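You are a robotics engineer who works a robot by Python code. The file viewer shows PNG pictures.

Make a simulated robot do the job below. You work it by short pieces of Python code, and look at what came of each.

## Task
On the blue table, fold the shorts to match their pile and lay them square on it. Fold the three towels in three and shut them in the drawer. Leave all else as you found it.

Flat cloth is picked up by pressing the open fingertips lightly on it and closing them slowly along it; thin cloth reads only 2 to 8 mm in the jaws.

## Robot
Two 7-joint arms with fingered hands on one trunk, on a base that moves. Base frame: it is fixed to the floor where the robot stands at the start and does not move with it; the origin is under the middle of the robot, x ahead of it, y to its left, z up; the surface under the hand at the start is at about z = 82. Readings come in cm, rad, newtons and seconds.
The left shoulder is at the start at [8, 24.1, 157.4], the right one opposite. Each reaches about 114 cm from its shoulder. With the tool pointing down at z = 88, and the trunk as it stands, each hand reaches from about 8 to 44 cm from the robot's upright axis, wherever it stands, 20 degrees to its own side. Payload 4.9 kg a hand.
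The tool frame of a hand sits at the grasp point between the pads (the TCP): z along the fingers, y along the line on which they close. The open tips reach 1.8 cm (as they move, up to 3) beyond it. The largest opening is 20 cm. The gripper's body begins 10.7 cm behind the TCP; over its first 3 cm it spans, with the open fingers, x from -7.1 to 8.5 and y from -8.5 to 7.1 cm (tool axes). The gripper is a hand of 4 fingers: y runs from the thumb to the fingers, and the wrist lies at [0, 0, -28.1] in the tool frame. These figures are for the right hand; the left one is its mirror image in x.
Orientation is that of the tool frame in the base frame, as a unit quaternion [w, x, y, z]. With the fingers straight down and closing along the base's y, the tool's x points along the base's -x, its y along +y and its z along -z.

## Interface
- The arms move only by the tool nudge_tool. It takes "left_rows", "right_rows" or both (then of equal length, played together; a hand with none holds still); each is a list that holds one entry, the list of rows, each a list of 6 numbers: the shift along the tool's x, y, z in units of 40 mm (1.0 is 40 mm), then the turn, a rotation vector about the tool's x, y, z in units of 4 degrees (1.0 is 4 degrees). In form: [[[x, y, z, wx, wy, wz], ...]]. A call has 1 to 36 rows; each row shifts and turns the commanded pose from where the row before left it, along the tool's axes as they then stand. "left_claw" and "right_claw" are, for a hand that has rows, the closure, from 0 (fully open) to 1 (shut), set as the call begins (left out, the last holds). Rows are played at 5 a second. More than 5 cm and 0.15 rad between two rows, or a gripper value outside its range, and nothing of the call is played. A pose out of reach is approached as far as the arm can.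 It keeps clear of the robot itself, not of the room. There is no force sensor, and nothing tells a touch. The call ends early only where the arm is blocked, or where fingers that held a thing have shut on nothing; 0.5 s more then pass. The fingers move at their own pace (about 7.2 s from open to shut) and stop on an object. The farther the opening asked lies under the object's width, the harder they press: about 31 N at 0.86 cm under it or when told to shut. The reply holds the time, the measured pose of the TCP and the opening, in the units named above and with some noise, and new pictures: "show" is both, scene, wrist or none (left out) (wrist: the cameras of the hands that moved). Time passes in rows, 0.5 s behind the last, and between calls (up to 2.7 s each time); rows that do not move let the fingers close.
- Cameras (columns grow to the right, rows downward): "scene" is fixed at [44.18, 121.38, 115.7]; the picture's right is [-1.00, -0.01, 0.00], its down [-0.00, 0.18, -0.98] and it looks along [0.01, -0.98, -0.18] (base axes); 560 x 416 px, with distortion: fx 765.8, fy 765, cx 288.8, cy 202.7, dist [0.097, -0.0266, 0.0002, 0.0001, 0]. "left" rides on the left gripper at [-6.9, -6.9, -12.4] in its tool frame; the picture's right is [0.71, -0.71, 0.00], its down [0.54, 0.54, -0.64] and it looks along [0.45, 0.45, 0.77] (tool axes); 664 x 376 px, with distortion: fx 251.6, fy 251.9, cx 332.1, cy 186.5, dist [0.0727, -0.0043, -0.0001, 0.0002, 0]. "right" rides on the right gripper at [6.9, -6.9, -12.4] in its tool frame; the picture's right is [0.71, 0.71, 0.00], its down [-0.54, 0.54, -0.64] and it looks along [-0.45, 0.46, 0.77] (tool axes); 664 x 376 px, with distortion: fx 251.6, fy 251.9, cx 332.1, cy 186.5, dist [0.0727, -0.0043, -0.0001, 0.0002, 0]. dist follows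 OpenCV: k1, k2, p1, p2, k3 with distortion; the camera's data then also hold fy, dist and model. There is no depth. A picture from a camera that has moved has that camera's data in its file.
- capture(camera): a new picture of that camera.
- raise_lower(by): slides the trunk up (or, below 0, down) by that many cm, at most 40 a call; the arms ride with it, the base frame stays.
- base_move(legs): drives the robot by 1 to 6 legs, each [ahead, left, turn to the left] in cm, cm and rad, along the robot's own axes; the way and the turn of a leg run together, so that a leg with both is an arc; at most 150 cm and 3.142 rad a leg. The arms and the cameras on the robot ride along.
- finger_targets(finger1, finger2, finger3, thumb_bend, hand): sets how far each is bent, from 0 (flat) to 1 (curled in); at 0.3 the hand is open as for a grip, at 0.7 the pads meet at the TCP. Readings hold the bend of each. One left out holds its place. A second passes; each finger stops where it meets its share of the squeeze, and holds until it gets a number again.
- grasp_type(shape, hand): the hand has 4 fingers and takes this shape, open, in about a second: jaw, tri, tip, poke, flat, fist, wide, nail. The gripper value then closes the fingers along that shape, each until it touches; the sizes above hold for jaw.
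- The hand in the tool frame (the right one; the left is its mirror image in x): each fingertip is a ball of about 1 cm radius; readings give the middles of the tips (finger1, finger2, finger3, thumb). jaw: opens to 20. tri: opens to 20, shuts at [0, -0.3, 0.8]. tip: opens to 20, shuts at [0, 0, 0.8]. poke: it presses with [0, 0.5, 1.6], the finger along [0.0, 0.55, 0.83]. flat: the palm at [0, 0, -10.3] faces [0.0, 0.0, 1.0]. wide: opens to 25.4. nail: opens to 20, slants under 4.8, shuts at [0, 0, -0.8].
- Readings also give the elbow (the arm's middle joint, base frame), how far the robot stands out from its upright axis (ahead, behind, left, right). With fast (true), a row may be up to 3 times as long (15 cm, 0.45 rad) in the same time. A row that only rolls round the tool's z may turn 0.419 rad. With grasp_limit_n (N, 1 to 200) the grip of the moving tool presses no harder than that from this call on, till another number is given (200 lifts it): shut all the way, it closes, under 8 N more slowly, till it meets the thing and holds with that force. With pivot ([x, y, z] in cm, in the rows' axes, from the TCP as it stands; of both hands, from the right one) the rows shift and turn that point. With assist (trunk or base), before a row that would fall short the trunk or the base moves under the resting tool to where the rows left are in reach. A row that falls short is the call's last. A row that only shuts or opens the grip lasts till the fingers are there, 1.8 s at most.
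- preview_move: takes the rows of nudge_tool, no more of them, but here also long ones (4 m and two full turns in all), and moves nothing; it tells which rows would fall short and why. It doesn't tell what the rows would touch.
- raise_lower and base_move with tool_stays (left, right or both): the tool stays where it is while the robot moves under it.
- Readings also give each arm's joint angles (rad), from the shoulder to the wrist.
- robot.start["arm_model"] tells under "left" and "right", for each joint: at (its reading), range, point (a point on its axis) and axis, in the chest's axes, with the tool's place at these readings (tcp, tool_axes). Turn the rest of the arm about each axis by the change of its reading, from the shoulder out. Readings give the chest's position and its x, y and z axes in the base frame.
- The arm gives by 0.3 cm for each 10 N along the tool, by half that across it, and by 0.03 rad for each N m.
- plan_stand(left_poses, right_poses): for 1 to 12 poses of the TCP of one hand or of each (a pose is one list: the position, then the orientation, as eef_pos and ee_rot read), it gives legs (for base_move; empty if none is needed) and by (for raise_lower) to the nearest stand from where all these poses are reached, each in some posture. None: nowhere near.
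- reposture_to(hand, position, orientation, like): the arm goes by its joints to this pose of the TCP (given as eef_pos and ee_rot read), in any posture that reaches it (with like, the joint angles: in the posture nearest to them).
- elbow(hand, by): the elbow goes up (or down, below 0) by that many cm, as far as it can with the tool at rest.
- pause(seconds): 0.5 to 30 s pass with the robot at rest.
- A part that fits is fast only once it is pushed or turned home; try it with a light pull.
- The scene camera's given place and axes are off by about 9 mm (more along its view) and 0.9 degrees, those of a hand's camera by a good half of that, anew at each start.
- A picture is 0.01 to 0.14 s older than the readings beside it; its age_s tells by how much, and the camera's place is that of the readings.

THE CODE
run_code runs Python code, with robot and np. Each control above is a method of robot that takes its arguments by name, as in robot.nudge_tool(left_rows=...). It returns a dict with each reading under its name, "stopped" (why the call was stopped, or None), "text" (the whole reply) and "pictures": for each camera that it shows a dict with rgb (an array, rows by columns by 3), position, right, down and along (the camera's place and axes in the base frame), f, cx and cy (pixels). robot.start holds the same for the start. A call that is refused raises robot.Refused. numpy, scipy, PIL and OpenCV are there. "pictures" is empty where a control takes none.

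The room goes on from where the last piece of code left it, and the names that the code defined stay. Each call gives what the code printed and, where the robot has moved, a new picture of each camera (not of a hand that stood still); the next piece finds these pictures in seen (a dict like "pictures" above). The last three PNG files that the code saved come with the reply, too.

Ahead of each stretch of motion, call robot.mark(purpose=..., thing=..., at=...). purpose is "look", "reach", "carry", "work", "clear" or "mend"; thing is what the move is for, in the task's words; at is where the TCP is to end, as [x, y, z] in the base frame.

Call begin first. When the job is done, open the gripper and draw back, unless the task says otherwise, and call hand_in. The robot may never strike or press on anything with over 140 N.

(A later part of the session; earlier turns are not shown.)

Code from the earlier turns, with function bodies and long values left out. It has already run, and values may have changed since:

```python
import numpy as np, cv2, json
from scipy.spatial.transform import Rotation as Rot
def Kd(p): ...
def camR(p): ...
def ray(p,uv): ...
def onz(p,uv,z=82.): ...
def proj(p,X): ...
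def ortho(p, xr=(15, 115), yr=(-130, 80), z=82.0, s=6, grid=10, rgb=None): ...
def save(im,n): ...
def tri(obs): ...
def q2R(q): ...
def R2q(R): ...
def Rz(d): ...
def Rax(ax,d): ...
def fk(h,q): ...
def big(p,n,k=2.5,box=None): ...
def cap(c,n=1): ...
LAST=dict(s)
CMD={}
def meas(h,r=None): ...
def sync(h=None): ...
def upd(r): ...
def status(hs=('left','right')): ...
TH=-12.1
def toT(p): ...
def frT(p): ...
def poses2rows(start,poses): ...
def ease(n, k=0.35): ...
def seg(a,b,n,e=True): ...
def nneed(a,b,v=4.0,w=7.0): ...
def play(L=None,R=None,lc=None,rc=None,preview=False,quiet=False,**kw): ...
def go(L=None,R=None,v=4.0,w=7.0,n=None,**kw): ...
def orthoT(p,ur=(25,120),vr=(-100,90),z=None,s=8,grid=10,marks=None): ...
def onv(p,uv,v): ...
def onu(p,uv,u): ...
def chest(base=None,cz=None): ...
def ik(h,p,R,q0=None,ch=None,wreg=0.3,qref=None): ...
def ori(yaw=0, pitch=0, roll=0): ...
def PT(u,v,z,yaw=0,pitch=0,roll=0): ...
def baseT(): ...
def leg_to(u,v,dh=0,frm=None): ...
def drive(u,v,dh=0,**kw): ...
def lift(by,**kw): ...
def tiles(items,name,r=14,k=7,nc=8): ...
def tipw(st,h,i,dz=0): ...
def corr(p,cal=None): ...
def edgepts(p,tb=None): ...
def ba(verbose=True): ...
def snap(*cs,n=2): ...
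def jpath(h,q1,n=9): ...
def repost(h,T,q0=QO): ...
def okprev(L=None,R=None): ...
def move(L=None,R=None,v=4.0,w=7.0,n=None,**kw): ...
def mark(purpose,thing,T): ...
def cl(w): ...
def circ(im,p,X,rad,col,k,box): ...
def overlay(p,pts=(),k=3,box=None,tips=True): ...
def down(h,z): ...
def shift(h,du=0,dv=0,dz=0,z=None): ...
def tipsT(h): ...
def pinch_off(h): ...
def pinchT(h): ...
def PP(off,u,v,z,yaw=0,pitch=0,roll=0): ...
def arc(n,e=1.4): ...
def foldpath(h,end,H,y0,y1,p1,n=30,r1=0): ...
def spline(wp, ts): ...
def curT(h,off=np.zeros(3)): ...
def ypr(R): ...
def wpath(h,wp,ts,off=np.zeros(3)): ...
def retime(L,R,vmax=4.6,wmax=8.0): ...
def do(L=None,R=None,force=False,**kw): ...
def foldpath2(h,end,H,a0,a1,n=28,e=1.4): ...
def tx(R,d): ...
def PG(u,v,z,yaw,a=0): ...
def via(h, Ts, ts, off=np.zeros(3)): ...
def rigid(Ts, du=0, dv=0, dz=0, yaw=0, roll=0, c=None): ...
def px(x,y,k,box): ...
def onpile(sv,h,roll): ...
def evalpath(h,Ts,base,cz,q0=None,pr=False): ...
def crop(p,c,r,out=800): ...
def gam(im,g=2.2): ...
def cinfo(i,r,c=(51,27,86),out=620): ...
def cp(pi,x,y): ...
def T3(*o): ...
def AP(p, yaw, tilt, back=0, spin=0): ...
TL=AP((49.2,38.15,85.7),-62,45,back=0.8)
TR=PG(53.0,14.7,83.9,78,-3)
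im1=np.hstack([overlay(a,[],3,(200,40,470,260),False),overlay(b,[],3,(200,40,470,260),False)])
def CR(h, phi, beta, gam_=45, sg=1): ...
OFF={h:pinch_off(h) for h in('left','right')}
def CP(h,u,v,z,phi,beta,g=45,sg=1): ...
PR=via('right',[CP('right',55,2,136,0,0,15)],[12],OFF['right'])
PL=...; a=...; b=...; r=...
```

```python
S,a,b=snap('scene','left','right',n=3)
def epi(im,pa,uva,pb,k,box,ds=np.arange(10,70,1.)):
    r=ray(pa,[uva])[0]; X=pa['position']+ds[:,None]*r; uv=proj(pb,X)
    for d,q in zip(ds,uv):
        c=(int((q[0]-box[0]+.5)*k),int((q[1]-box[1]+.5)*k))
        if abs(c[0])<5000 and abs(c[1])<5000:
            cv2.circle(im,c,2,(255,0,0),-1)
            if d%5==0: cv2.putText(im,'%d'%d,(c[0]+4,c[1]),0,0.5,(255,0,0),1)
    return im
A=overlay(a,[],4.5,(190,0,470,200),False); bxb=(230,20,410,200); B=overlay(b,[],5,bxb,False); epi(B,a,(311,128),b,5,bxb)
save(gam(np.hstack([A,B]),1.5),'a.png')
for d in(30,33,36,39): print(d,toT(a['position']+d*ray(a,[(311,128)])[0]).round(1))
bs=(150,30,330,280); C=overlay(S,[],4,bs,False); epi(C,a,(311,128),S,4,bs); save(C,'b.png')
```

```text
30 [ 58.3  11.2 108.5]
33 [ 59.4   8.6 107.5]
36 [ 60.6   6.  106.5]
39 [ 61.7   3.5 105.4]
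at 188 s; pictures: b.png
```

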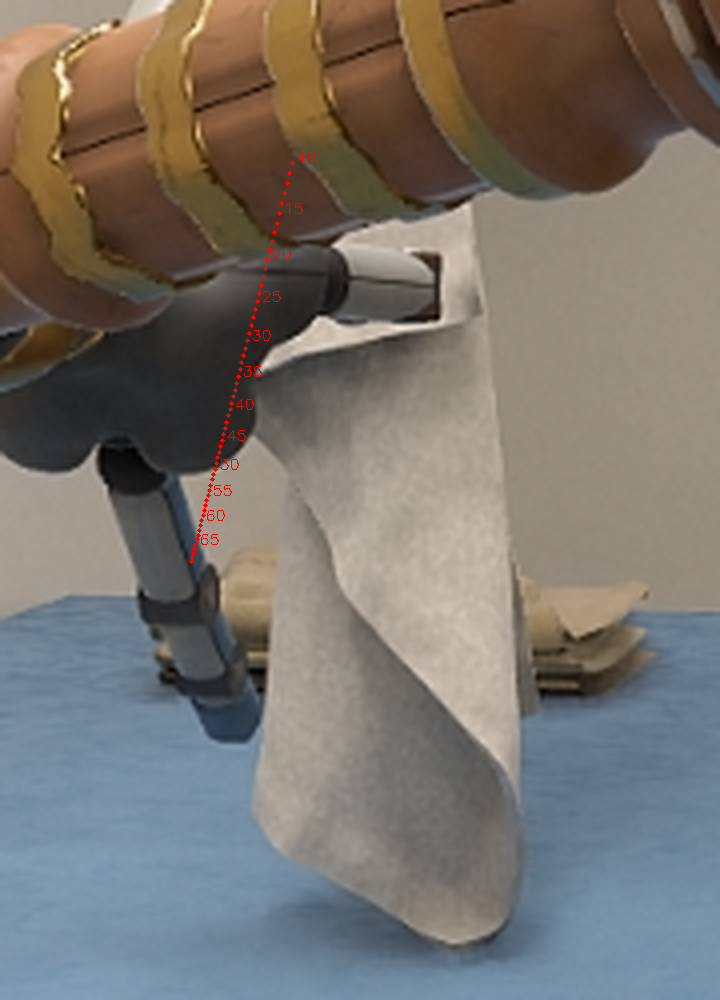

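View /workdir/runs/start0/a.png

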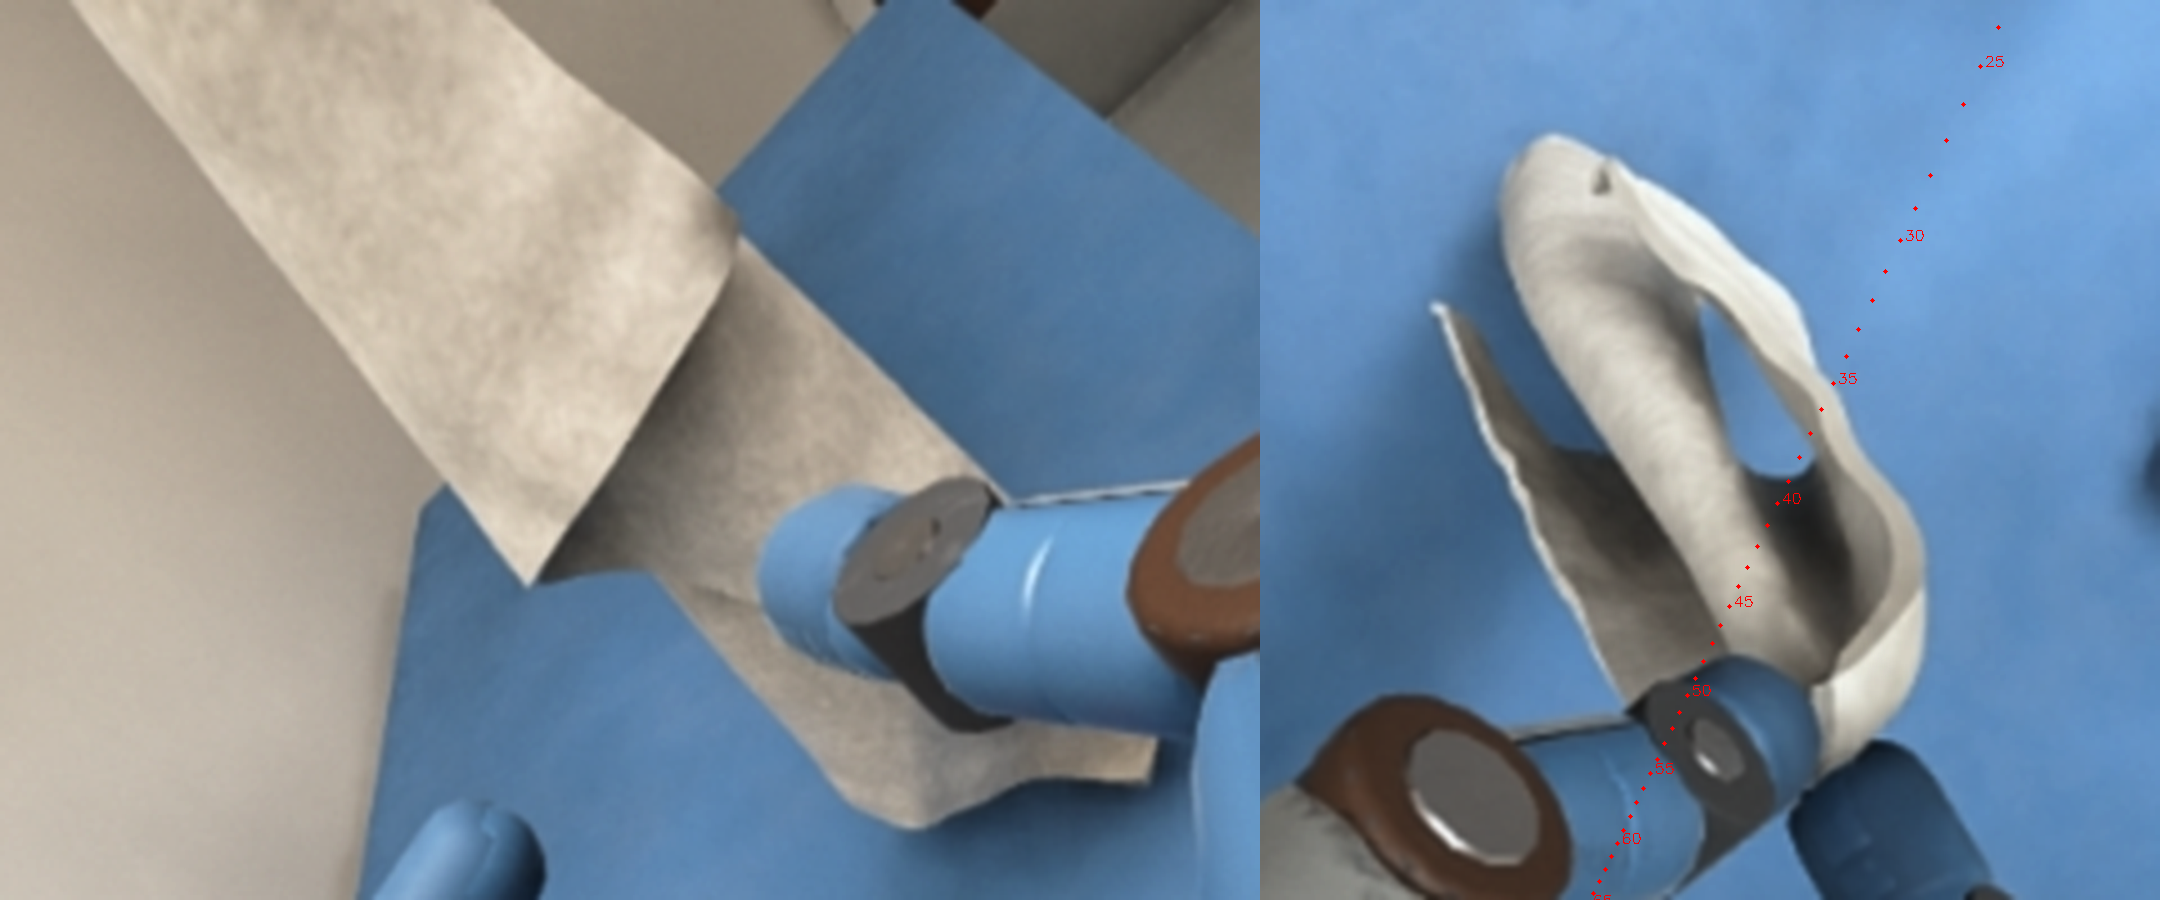

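```python
oa=(a,px(740,228,4.5,(190,0)));ob=(b,px(350,168,5,(230,20)));oS=(S,px(483,313,4,(150,30)))
print(T3(oa,ob,oS),T3(oa,ob),T3(oa,oS))
print('pleat',T3((a,(307,130)),(b,px(570,400,5,(230,20)))), toT(a['position']+36*ray(a,[(307,130)])[0]))
print('bottom',T3((a,px(1150,780,4.5,(190,0))),(S,px(470,945,4,(150,30)))), pinchT('right'))
print('4th',T3((b,px(176,305,5,(230,20))),(S,px(537,715,4,(150,30)))))
```

```text
(array([ 50.1,   6.3, 109.5]), np.float64(1.9)) (array([ 50.2,   6.4, 109.6]), np.float64(1.3)) (array([ 50.1,   5.6, 109.4]), np.float64(0.1))
pleat (array([ 60.7,   6.5, 106.8]), np.float64(1.5)) [ 61.09830384   6.17435641 106.69922358]
bottom (array([51.6,  3.9, 82.4]), np.float64(1.4)) [ 54.92619468   2.04609088 136.0471411 ]
4th (array([49.8, -2. , 91.5]), np.float64(0.1))
at 188 s; pictures: none, as the robot has not moved
```

```python
def ZY(z,y):
    z=np.array(z,float);z/=np.linalg.norm(z);y=np.array(y,float);y-=z*(y@z);y/=np.linalg.norm(y); return Rz(TH)@np.c_[np.cross(y,z),y,z]
def AT(P,R,back=0): return (frT(P)-R[:,2]*(0.8+back),R)
Rg=ZY((.77,-.64,0.0),(.64,.77,0)); Pg=np.array([51.7,6.5,110.6])
T=AT(Pg,Rg,5)
mark('reach','white towel',T)
r=move(T,None,lc=cl(3.6))
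if r:
    a0=a;b0=b
    S,a,b=snap('scene','left','right',n=3)
    pts=[frT(Pg),frT((50.1,6.3,109.5)),frT(Pg)+2.8*Rg[:,1],frT(Pg)-2.8*Rg[:,1]]
    save(gam(np.hstack([overlay(a,pts,4,(200,20,460,245)),overlay(b,pts,5,(230,0,410,180))]),1.5),'a.png')
```

```text
left pos [ 48.29   0.03 110.66] T [ 47.21  10.15 110.66] err [-0.04 -0.05  0.06] rot err deg 0.3 w 3.56 q [1.365, -0.958, -0.463, 2.232, 1.168, -1.684, -0.232] elbow [1.6, -4.4, 123.6]
t 194.0 stopped None base [0.76, 6.05, -0.212] chest [1.39, 5.6, 152.36]
at 195 s; pictures: scene, left, a.png
```

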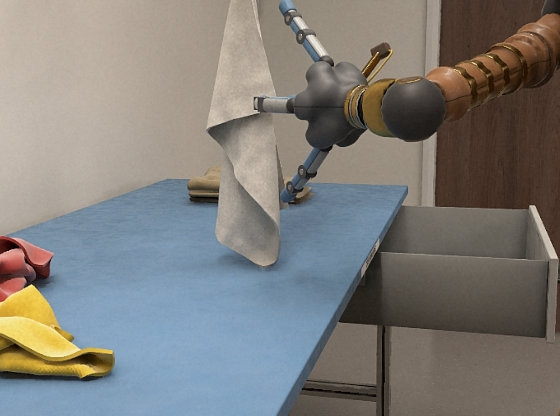

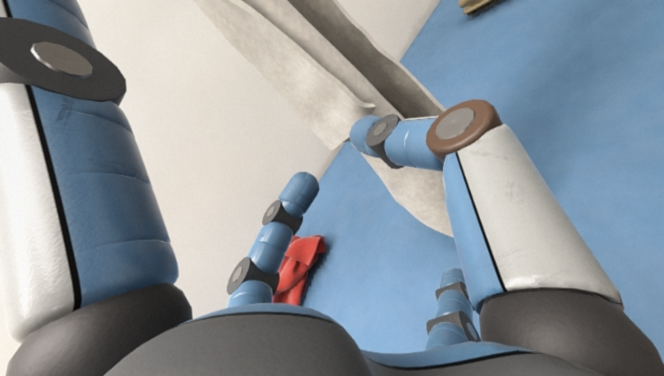

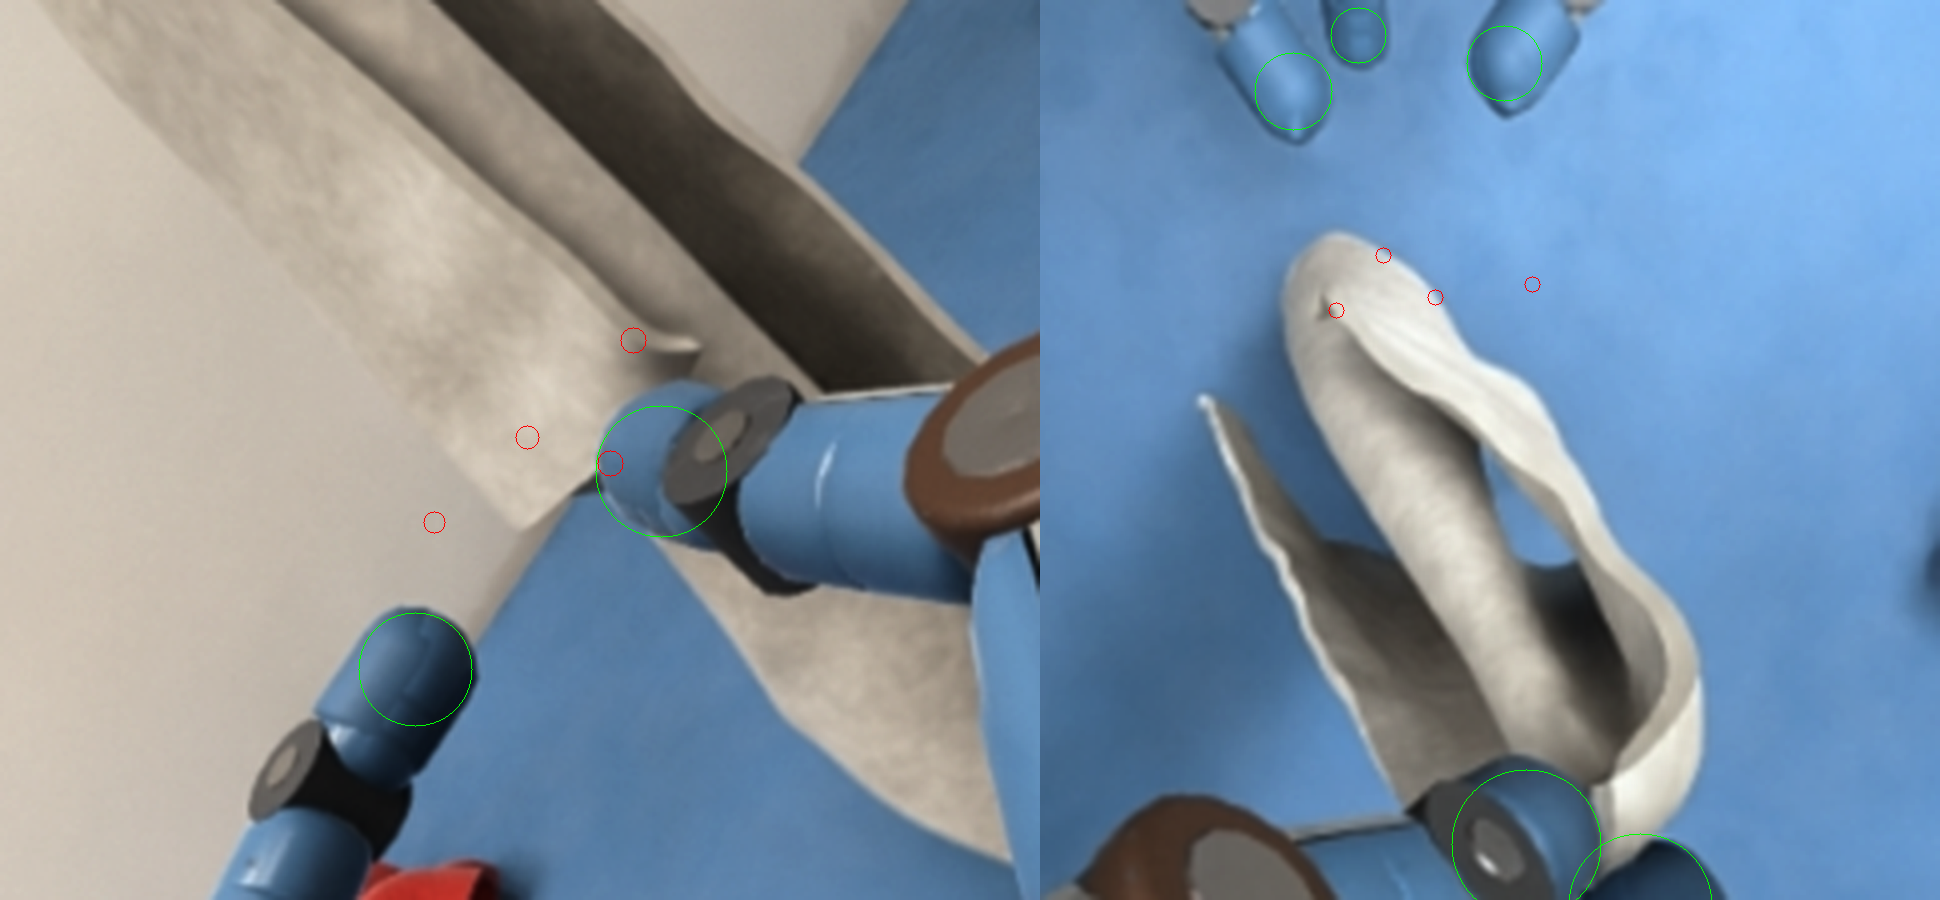

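```python
S,a,b=snap('scene','left','right',n=3)
save(gam(np.hstack([overlay(a,[],6,(290,50,420,180),False),overlay(b,[],7.8,(255,30,355,130),False)]),1.8),'a.png')
big(S,'b.png',8,(190,60,310,170))
```

```text
at 196 s; pictures: a.png, b.png
```

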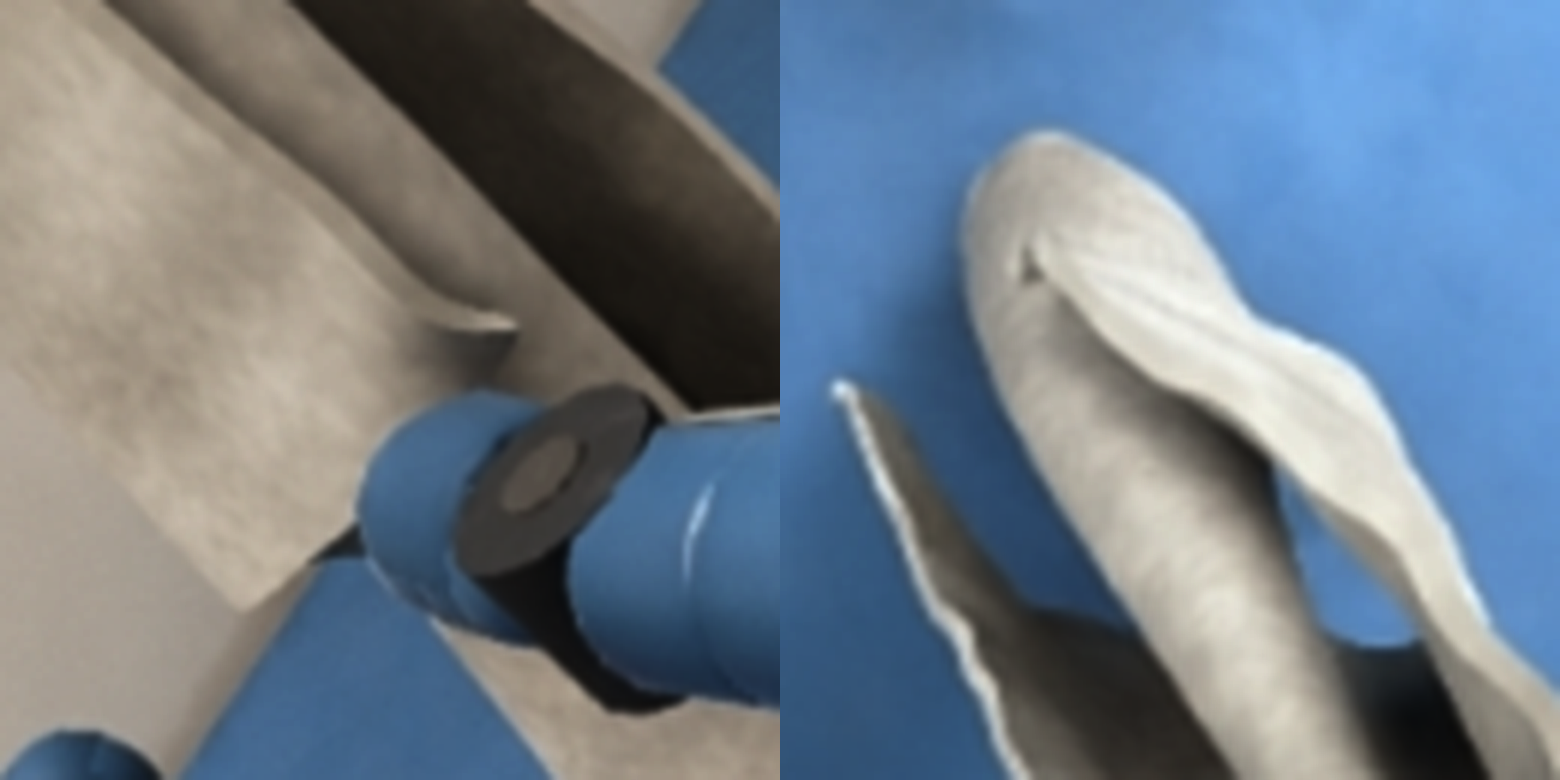

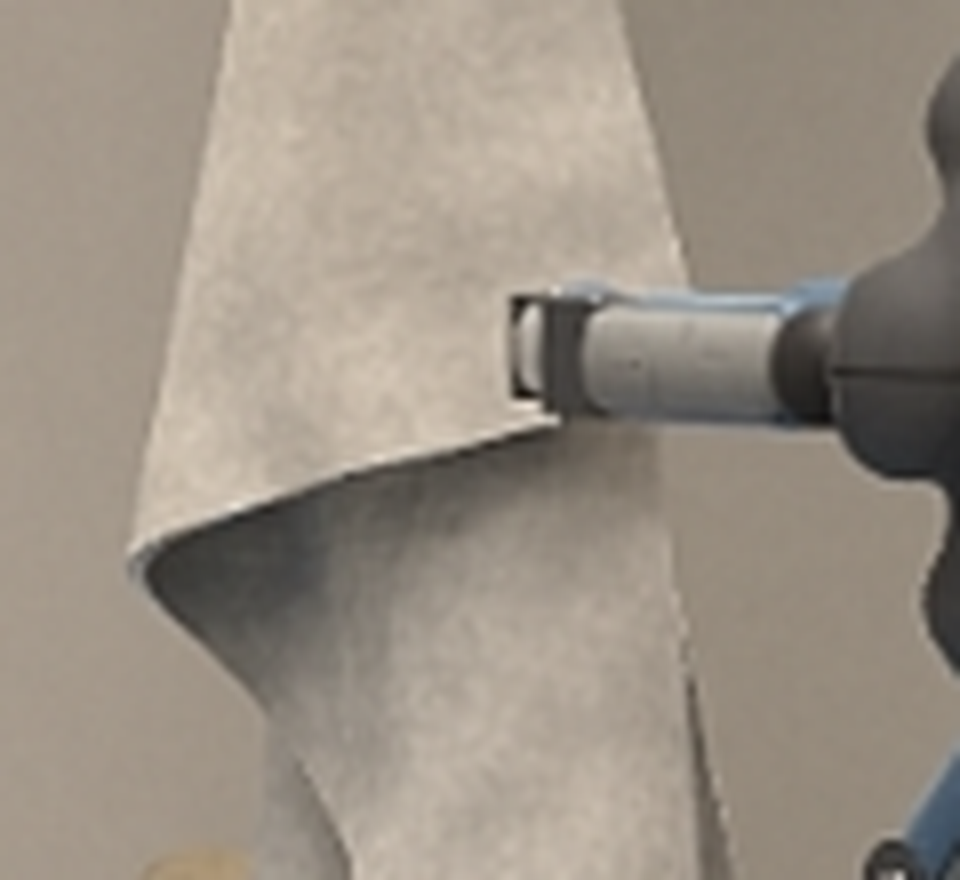

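```python
A=lambda x,y:(a,px(x,y,6,(290,50))); B=lambda x,y:(b,px(x-780,y,7.8,(255,30))); C=lambda x,y:(S,px(x,y,8,(190,60)))
print('tip',T3(A(520,322),B(1012,268)))
print('bend',T3(A(410,295),B(1042,245)),T3(A(385,270),B(1050,270)),T3(A(400,285),C(690,280)))
print('pleat',T3(A(245,610),C(130,565)))
print('long edge',onv(S,[C(555,425)[1],C(350,478)[1]],6).round(1),'2nd fold',onv(S,[C(660,430)[1]],2.5).round(1))
print(tipsT('left'))
```

```text
tip (array([ 49.6,   3.5, 109.6]), np.float64(1.5))
bend (array([ 49.7,   4.2, 111. ]), np.float64(1.1)) (array([ 50.1,   4.1, 111.3]), np.float64(0.8)) (array([ 49.4,   4.3, 111.4]), np.float64(1.6))
pleat (array([ 61.3,   5.3, 105.6]), np.float64(0.0))
long edge [[ 51.9   6.  108.6]
 [ 56.3   6.  107.5]] 2nd fold [[ 50.6   2.5 108.3]]
[[49.55, 11.75, 110.65], [46.08, 7.43, 110.59]]
at 196 s; pictures: none, as the robot has not moved
```

```python
Pg=np.array([51.25,4.7,110.3]); T=AT(Pg,Rg)
PL=via('left',[AT(Pg,Rg,4),T],[4,10])
mark('reach','white towel',T)
r=do(PL,None,lc=cl(5))
a,b=snap('left','right',n=2)
im1=np.hstack([overlay(a,[],4,(240,70,440,240),False),overlay(b,[],5,(230,0,390,136),False)])
save(gam(im1,1.6),'a.png')
```

```text
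left pos [ 50.64  -5.59 110.42] T [ 50.69   5.15 110.42] err [ 0.04 -0.07  0.12] rot err deg 0.3 w 4.97 q [1.375, -1.005, -0.572, 2.175, 1.077, -1.583, -0.29] elbow [1.7, -6.1, 125.5]
t 198.5 stopped None base [0.76, 6.05, -0.212] chest [1.39, 5.54, 152.39]
at 199 s; pictures: scene, left, a.png
```

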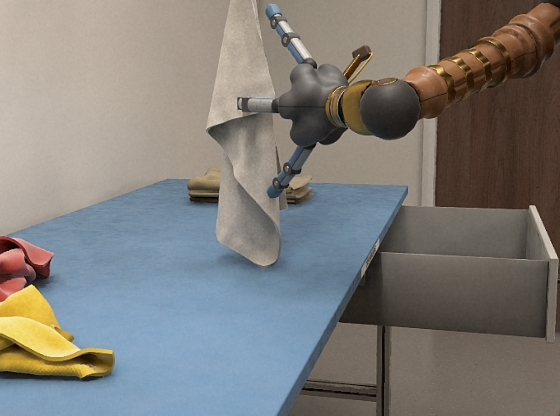

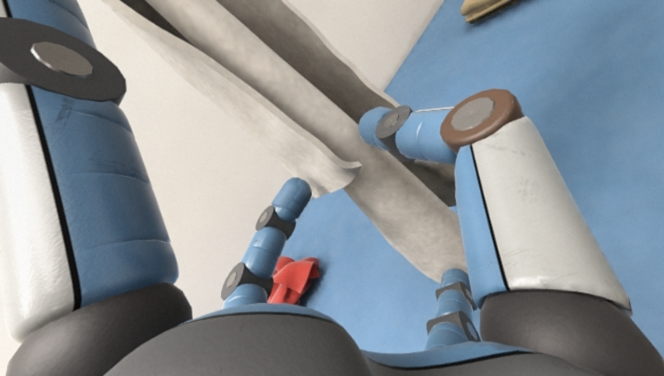

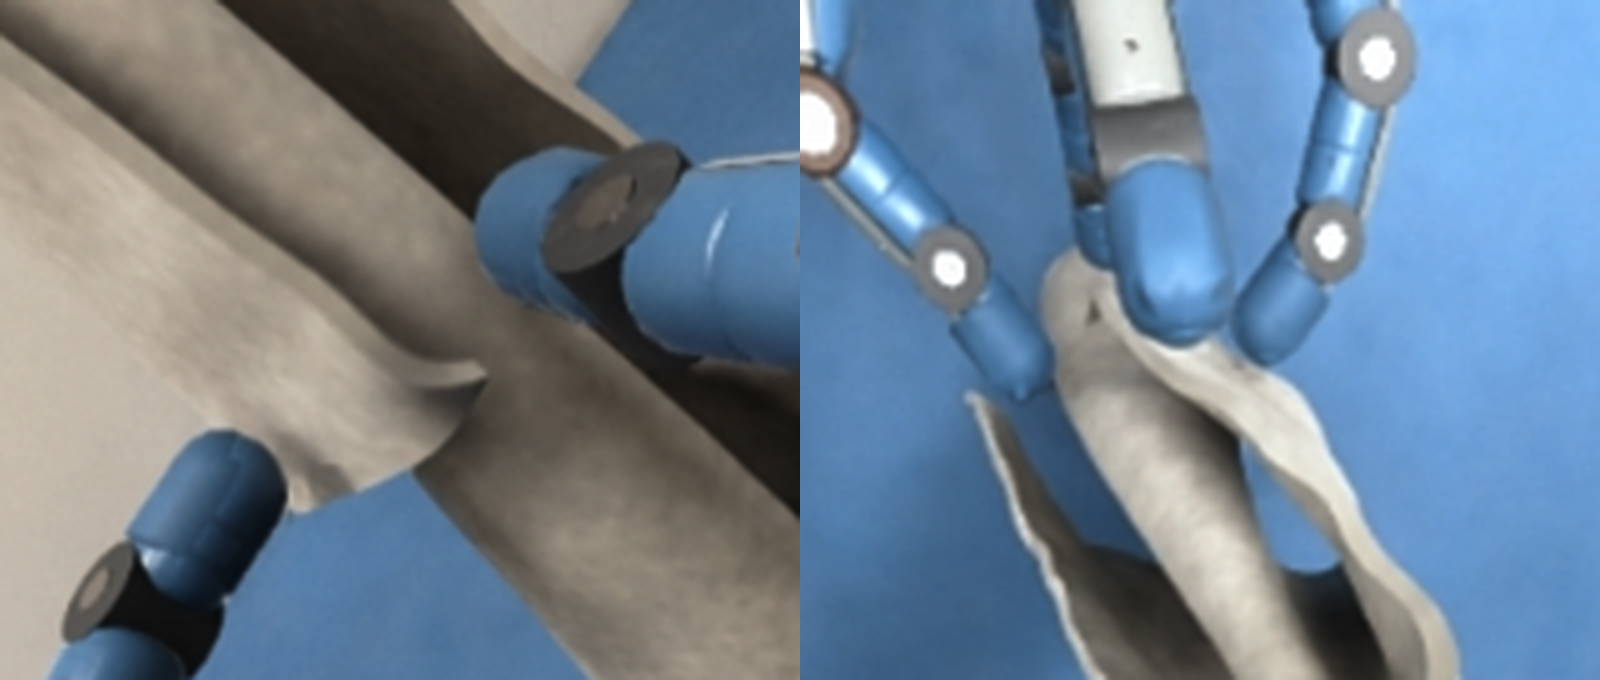

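```python
r=play([T]*10,None,lc=1)
OFF['left']=pinch_off('left'); print(LAST['left_fingertips'],pinchT('left'))
a,b=snap('left','right',n=2)
im1=np.hstack([overlay(a,[],4,(240,70,440,240),False),overlay(b,[],5,(230,0,390,136),False)])
save(gam(im1,1.6),'a.png')
mid=ZY((.35,-.9,-.25),(1,.3,0))
PL=via('left',[(frT((50,12,115))-mid@OFF['left'],mid),CP('left',49,10.5,131,0,0,45)],[8,20],OFF['left'])
PR=via('right',[CP('right',53,-4,135,0,0,25),CP('right',49,-15,131,0,0,45)],[8,20],OFF['right'])
print(okprev(PL,PR))
```

```text
left pos [ 50.64  -5.58 110.43] T [ 50.68   5.16 110.43] err [ 0.04 -0.06  0.13] rot err deg 0.3 w 0.0 q [1.375, -1.005, -0.572, 2.175, 1.077, -1.583, -0.29] elbow [1.7, -6.1, 125.5]
t 203.2 stopped None base [0.76, 6.05, -0.212] chest [1.39, 5.55, 152.39]
[[-12.44, -0.04, 0.36], [0.05, 1.49, 1.14], [11.51, 0.12, 0.64], [-0.02, -0.49, 1.12]] [ 51.87439119   4.8251984  110.42012051]
True
at 204 s; pictures: scene, left, a.png
```

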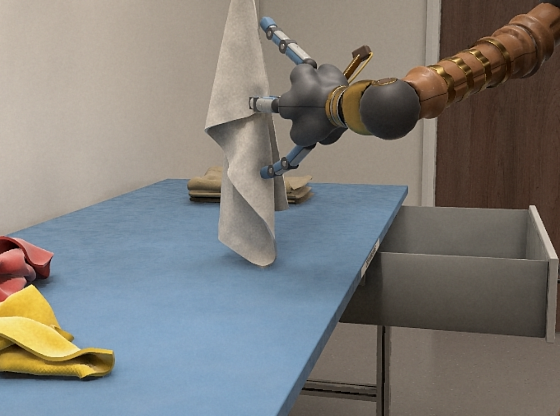

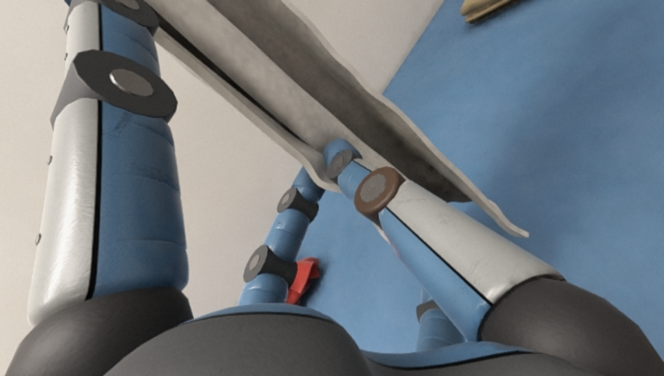

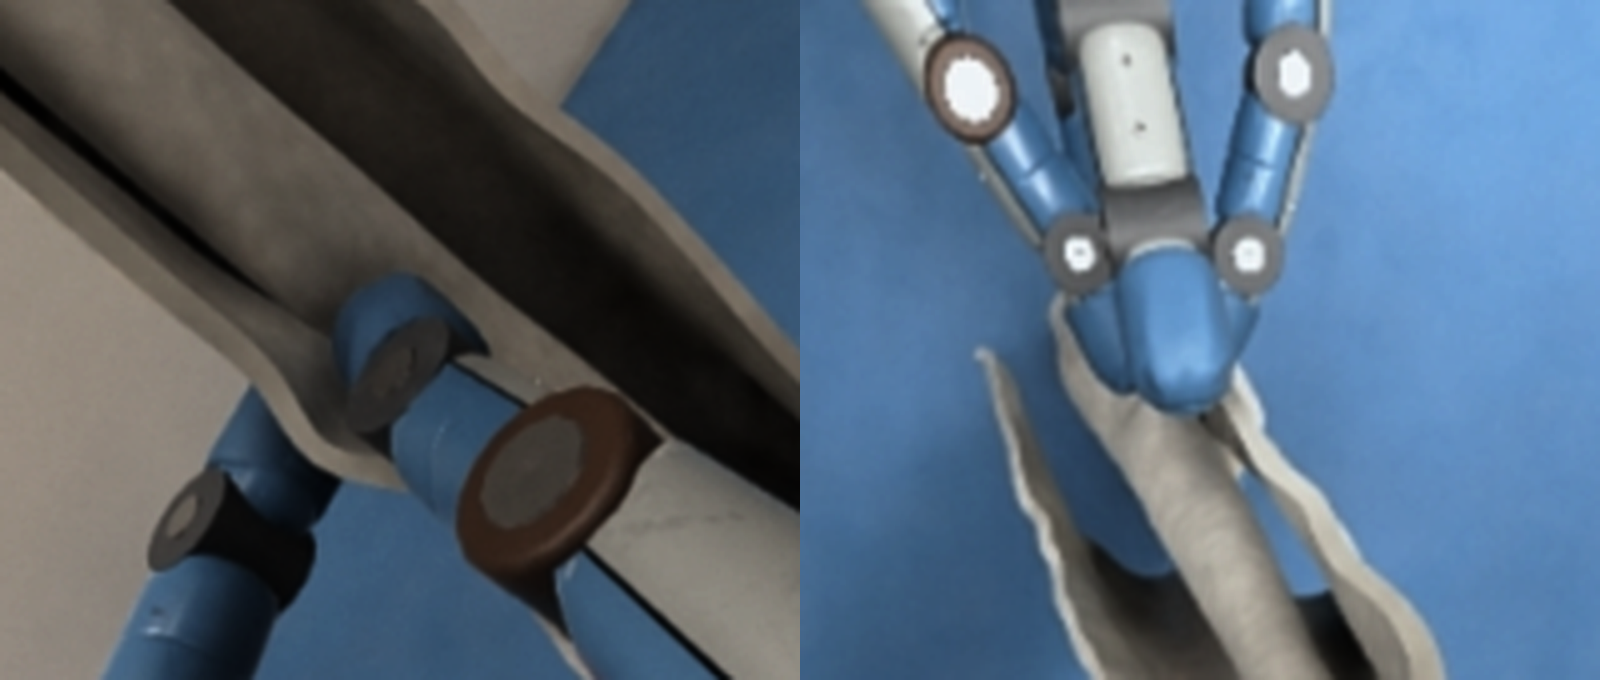

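```python
mark('work','white towel',PR[-1])
r=do(PL[:9],PR[:9])
S,a,b=snap('scene','left','right',n=2)
save(gam(np.hstack([overlay(a,[],2.5,(140,0,520,300),False),overlay(b,[],2.5,(160,0,540,300),False)]),1.5),'a.png')
```

```text
left pos [ 50.66   2.14 116.21] T [ 49.09  12.71 116.21] err [-0.05 -0.12  0.03] rot err deg 0.3 w 0.0 q [1.047, -0.278, -0.67, 2.293, 1.175, -1.827, 0.414] elbow [9.6, 19.3, 108.5]
right pos [ 50.34 -16.28 135.65] T [ 52.63  -5.37 135.65] err [-0.19 -0.11  0.14] rot err deg 0.3 w 0.0 q [1.054, 1.7, -1.426, 2.234, 1.941, -1.173, 1.154] elbow [20.9, -60.3, 158.7]
t 206.8 stopped None base [0.76, 6.05, -0.212] chest [1.4, 5.63, 152.38]
at 207 s; pictures: scene, right, left, a.png
```

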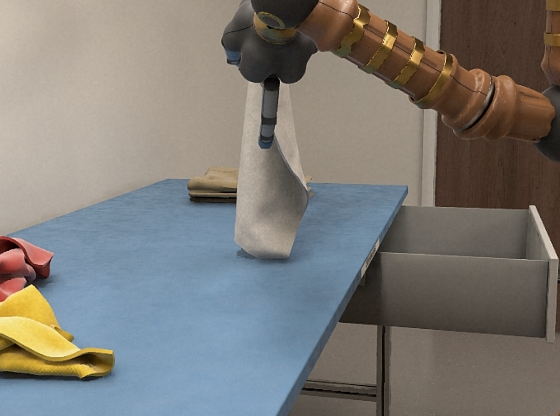

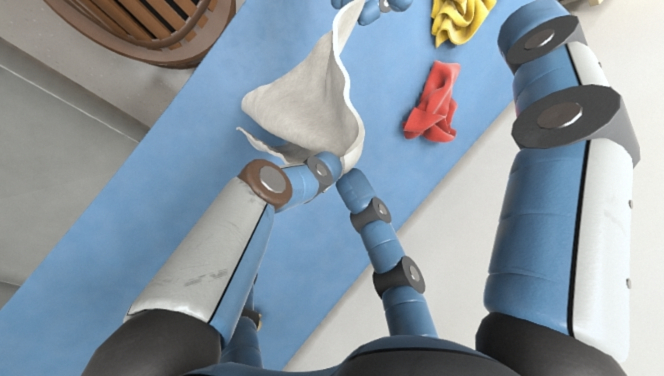

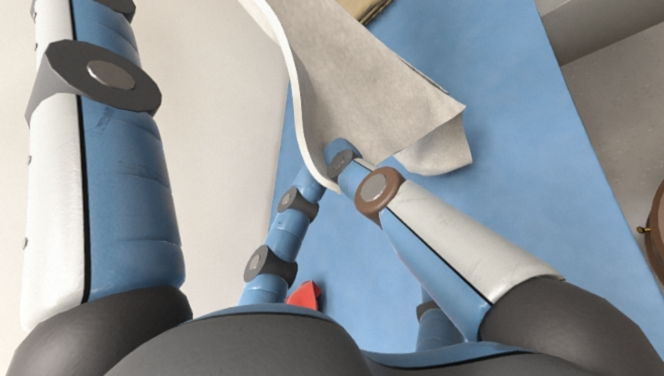

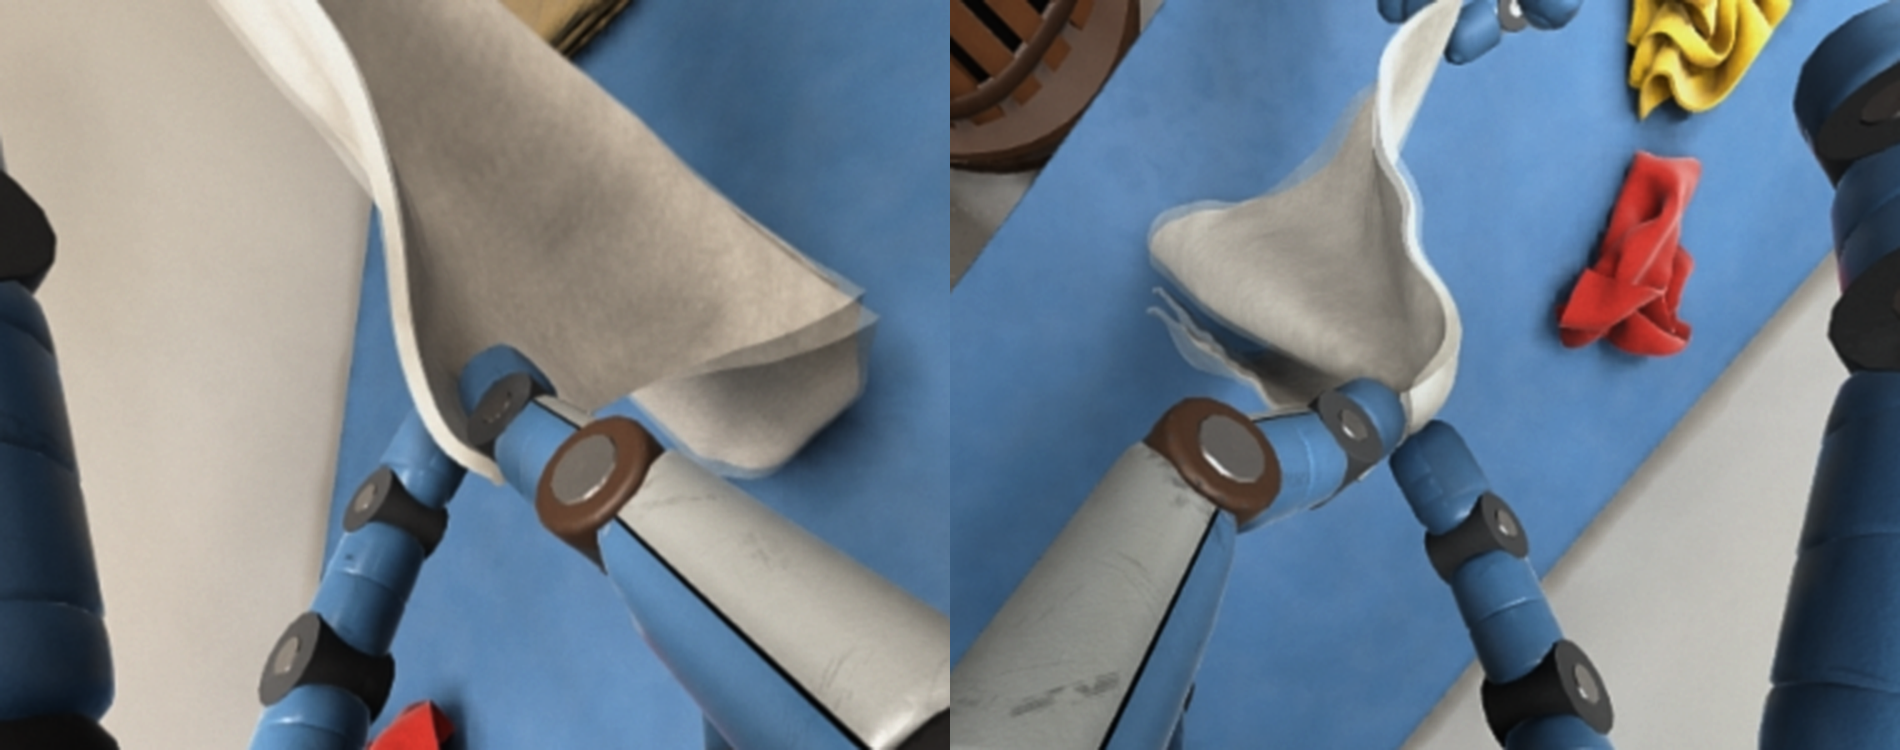

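```python
VC=-3;HW=13.1
def both(u,z,phi,beta,g=45,vc=None,hw=None,du=0):
    vc=VC if vc is None else vc; hw=HW if hw is None else hw
    return CP('left',u+du,vc+hw,z,phi,beta,g),CP('right',u-du,vc-hw,z,phi,beta,g)
def path2(W,ts): return via('left',[w[0] for w in W],ts,OFF['left']),via('right',[w[1] for w in W],ts,OFF['right'])
PL,PR=path2([both(44,131,0,0)],[13])
r=do(PL,PR)
if r:
    S,a,b=snap('scene','left','right',n=1)
```

```text
left pos [ 44.76   1.52 131.84] T [ 43.45  10.87 131.84] err [-0.06 -0.01  0.03] rot err deg 0.5 w 0.0 q [0.927, 0.681, -1.03, 2.501, 1.518, -1.777, 1.309] elbow [38.7, 44.7, 118.9]
right pos [ 39.44 -25.65 131.62] T [ 43.94 -16.81 131.62] err [-0.16 -0.09  0.08] rot err deg 0.3 w 0.0 q [1.576, 1.377, -1.494, 2.368, 2.058, -1.208, 0.723] elbow [-1.6, -63.1, 144.0]
t 213.8 stopped None base [0.76, 6.05, -0.212] chest [1.38, 5.66, 152.32]
at 214 s; pictures: scene, right, left
```

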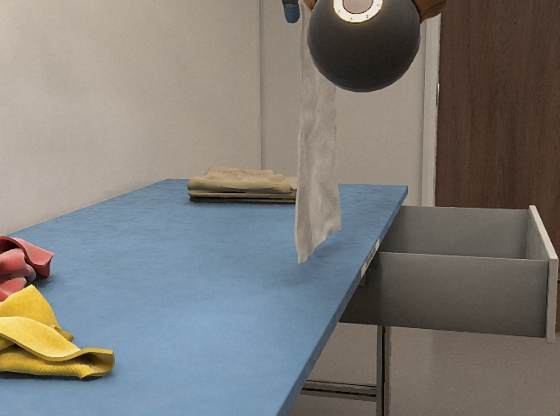

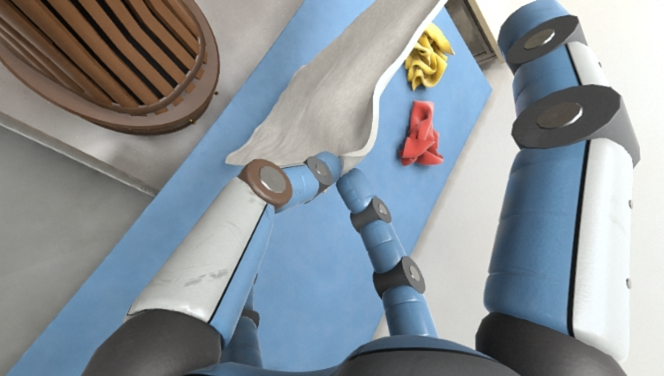

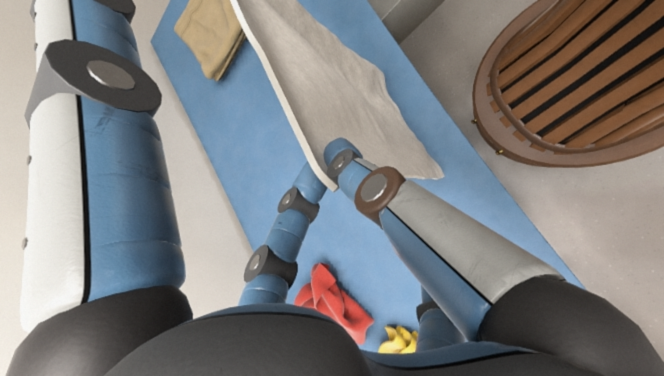

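```python
S,a,b=snap('scene','left','right',n=1)
print(T3((S,(299.5,264)),(a,(444,177))),T3((S,(340,230)),(b,(223.5,162))),pinchT('left'),pinchT('right'))
HW=13.4
W=[both(47,127.5,-5,-5),both(53,121.5,-20,-15),both(65,109,-25,-20),both(77.5,97,-20,-15)]
PL,PR=path2(W,[4,8,15,23]); print(okprev(PL,PR))
mark('work','white towel',W[-1][1])
r=do(PL,PR)
if r:
    S,a,b=snap('scene','left','right',n=2); big(S,'a.png',4,(80,60,400,330))
    save(np.hstack([orthoT(p,(36,86),(-25,20),z=82.3,s=18,grid=5) for p in(a,b)]),'b.png')
```

```text
(array([43.6, 13.5, 85.6]), np.float64(0.1)) (array([ 42. , -15.6,  85.1]), np.float64(0.1)) [ 43.90472566  10.14341589 131.0639343 ] [ 43.93258561 -16.0678735  131.09307869]
True
left pos [77.76 -5.26 97.9 ] T [77.14 11.16 97.9 ] err [ 0.14  0.06 -0.01] rot err deg 0.2 w 0.0 q [0.552, 0.754, -1.066, 1.173, 1.349, -1.312, 0.553] elbow [45.3, 35.1, 121.1]
right pos [ 72.41 -32.73  97.64] T [ 77.66 -16.82  97.64] err [0.13 0.14 0.09] rot err deg 0.2 w 0.0 q [0.805, 1.086, -1.611, 1.031, 1.951, -1.161, 0.26] elbow [28.1, -50.7, 131.4]
t 221.8 stopped None base [0.76, 6.05, -0.212] chest [1.79, 5.64, 152.35]
at 222 s; pictures: scene, right, left, a.png, b.png
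```

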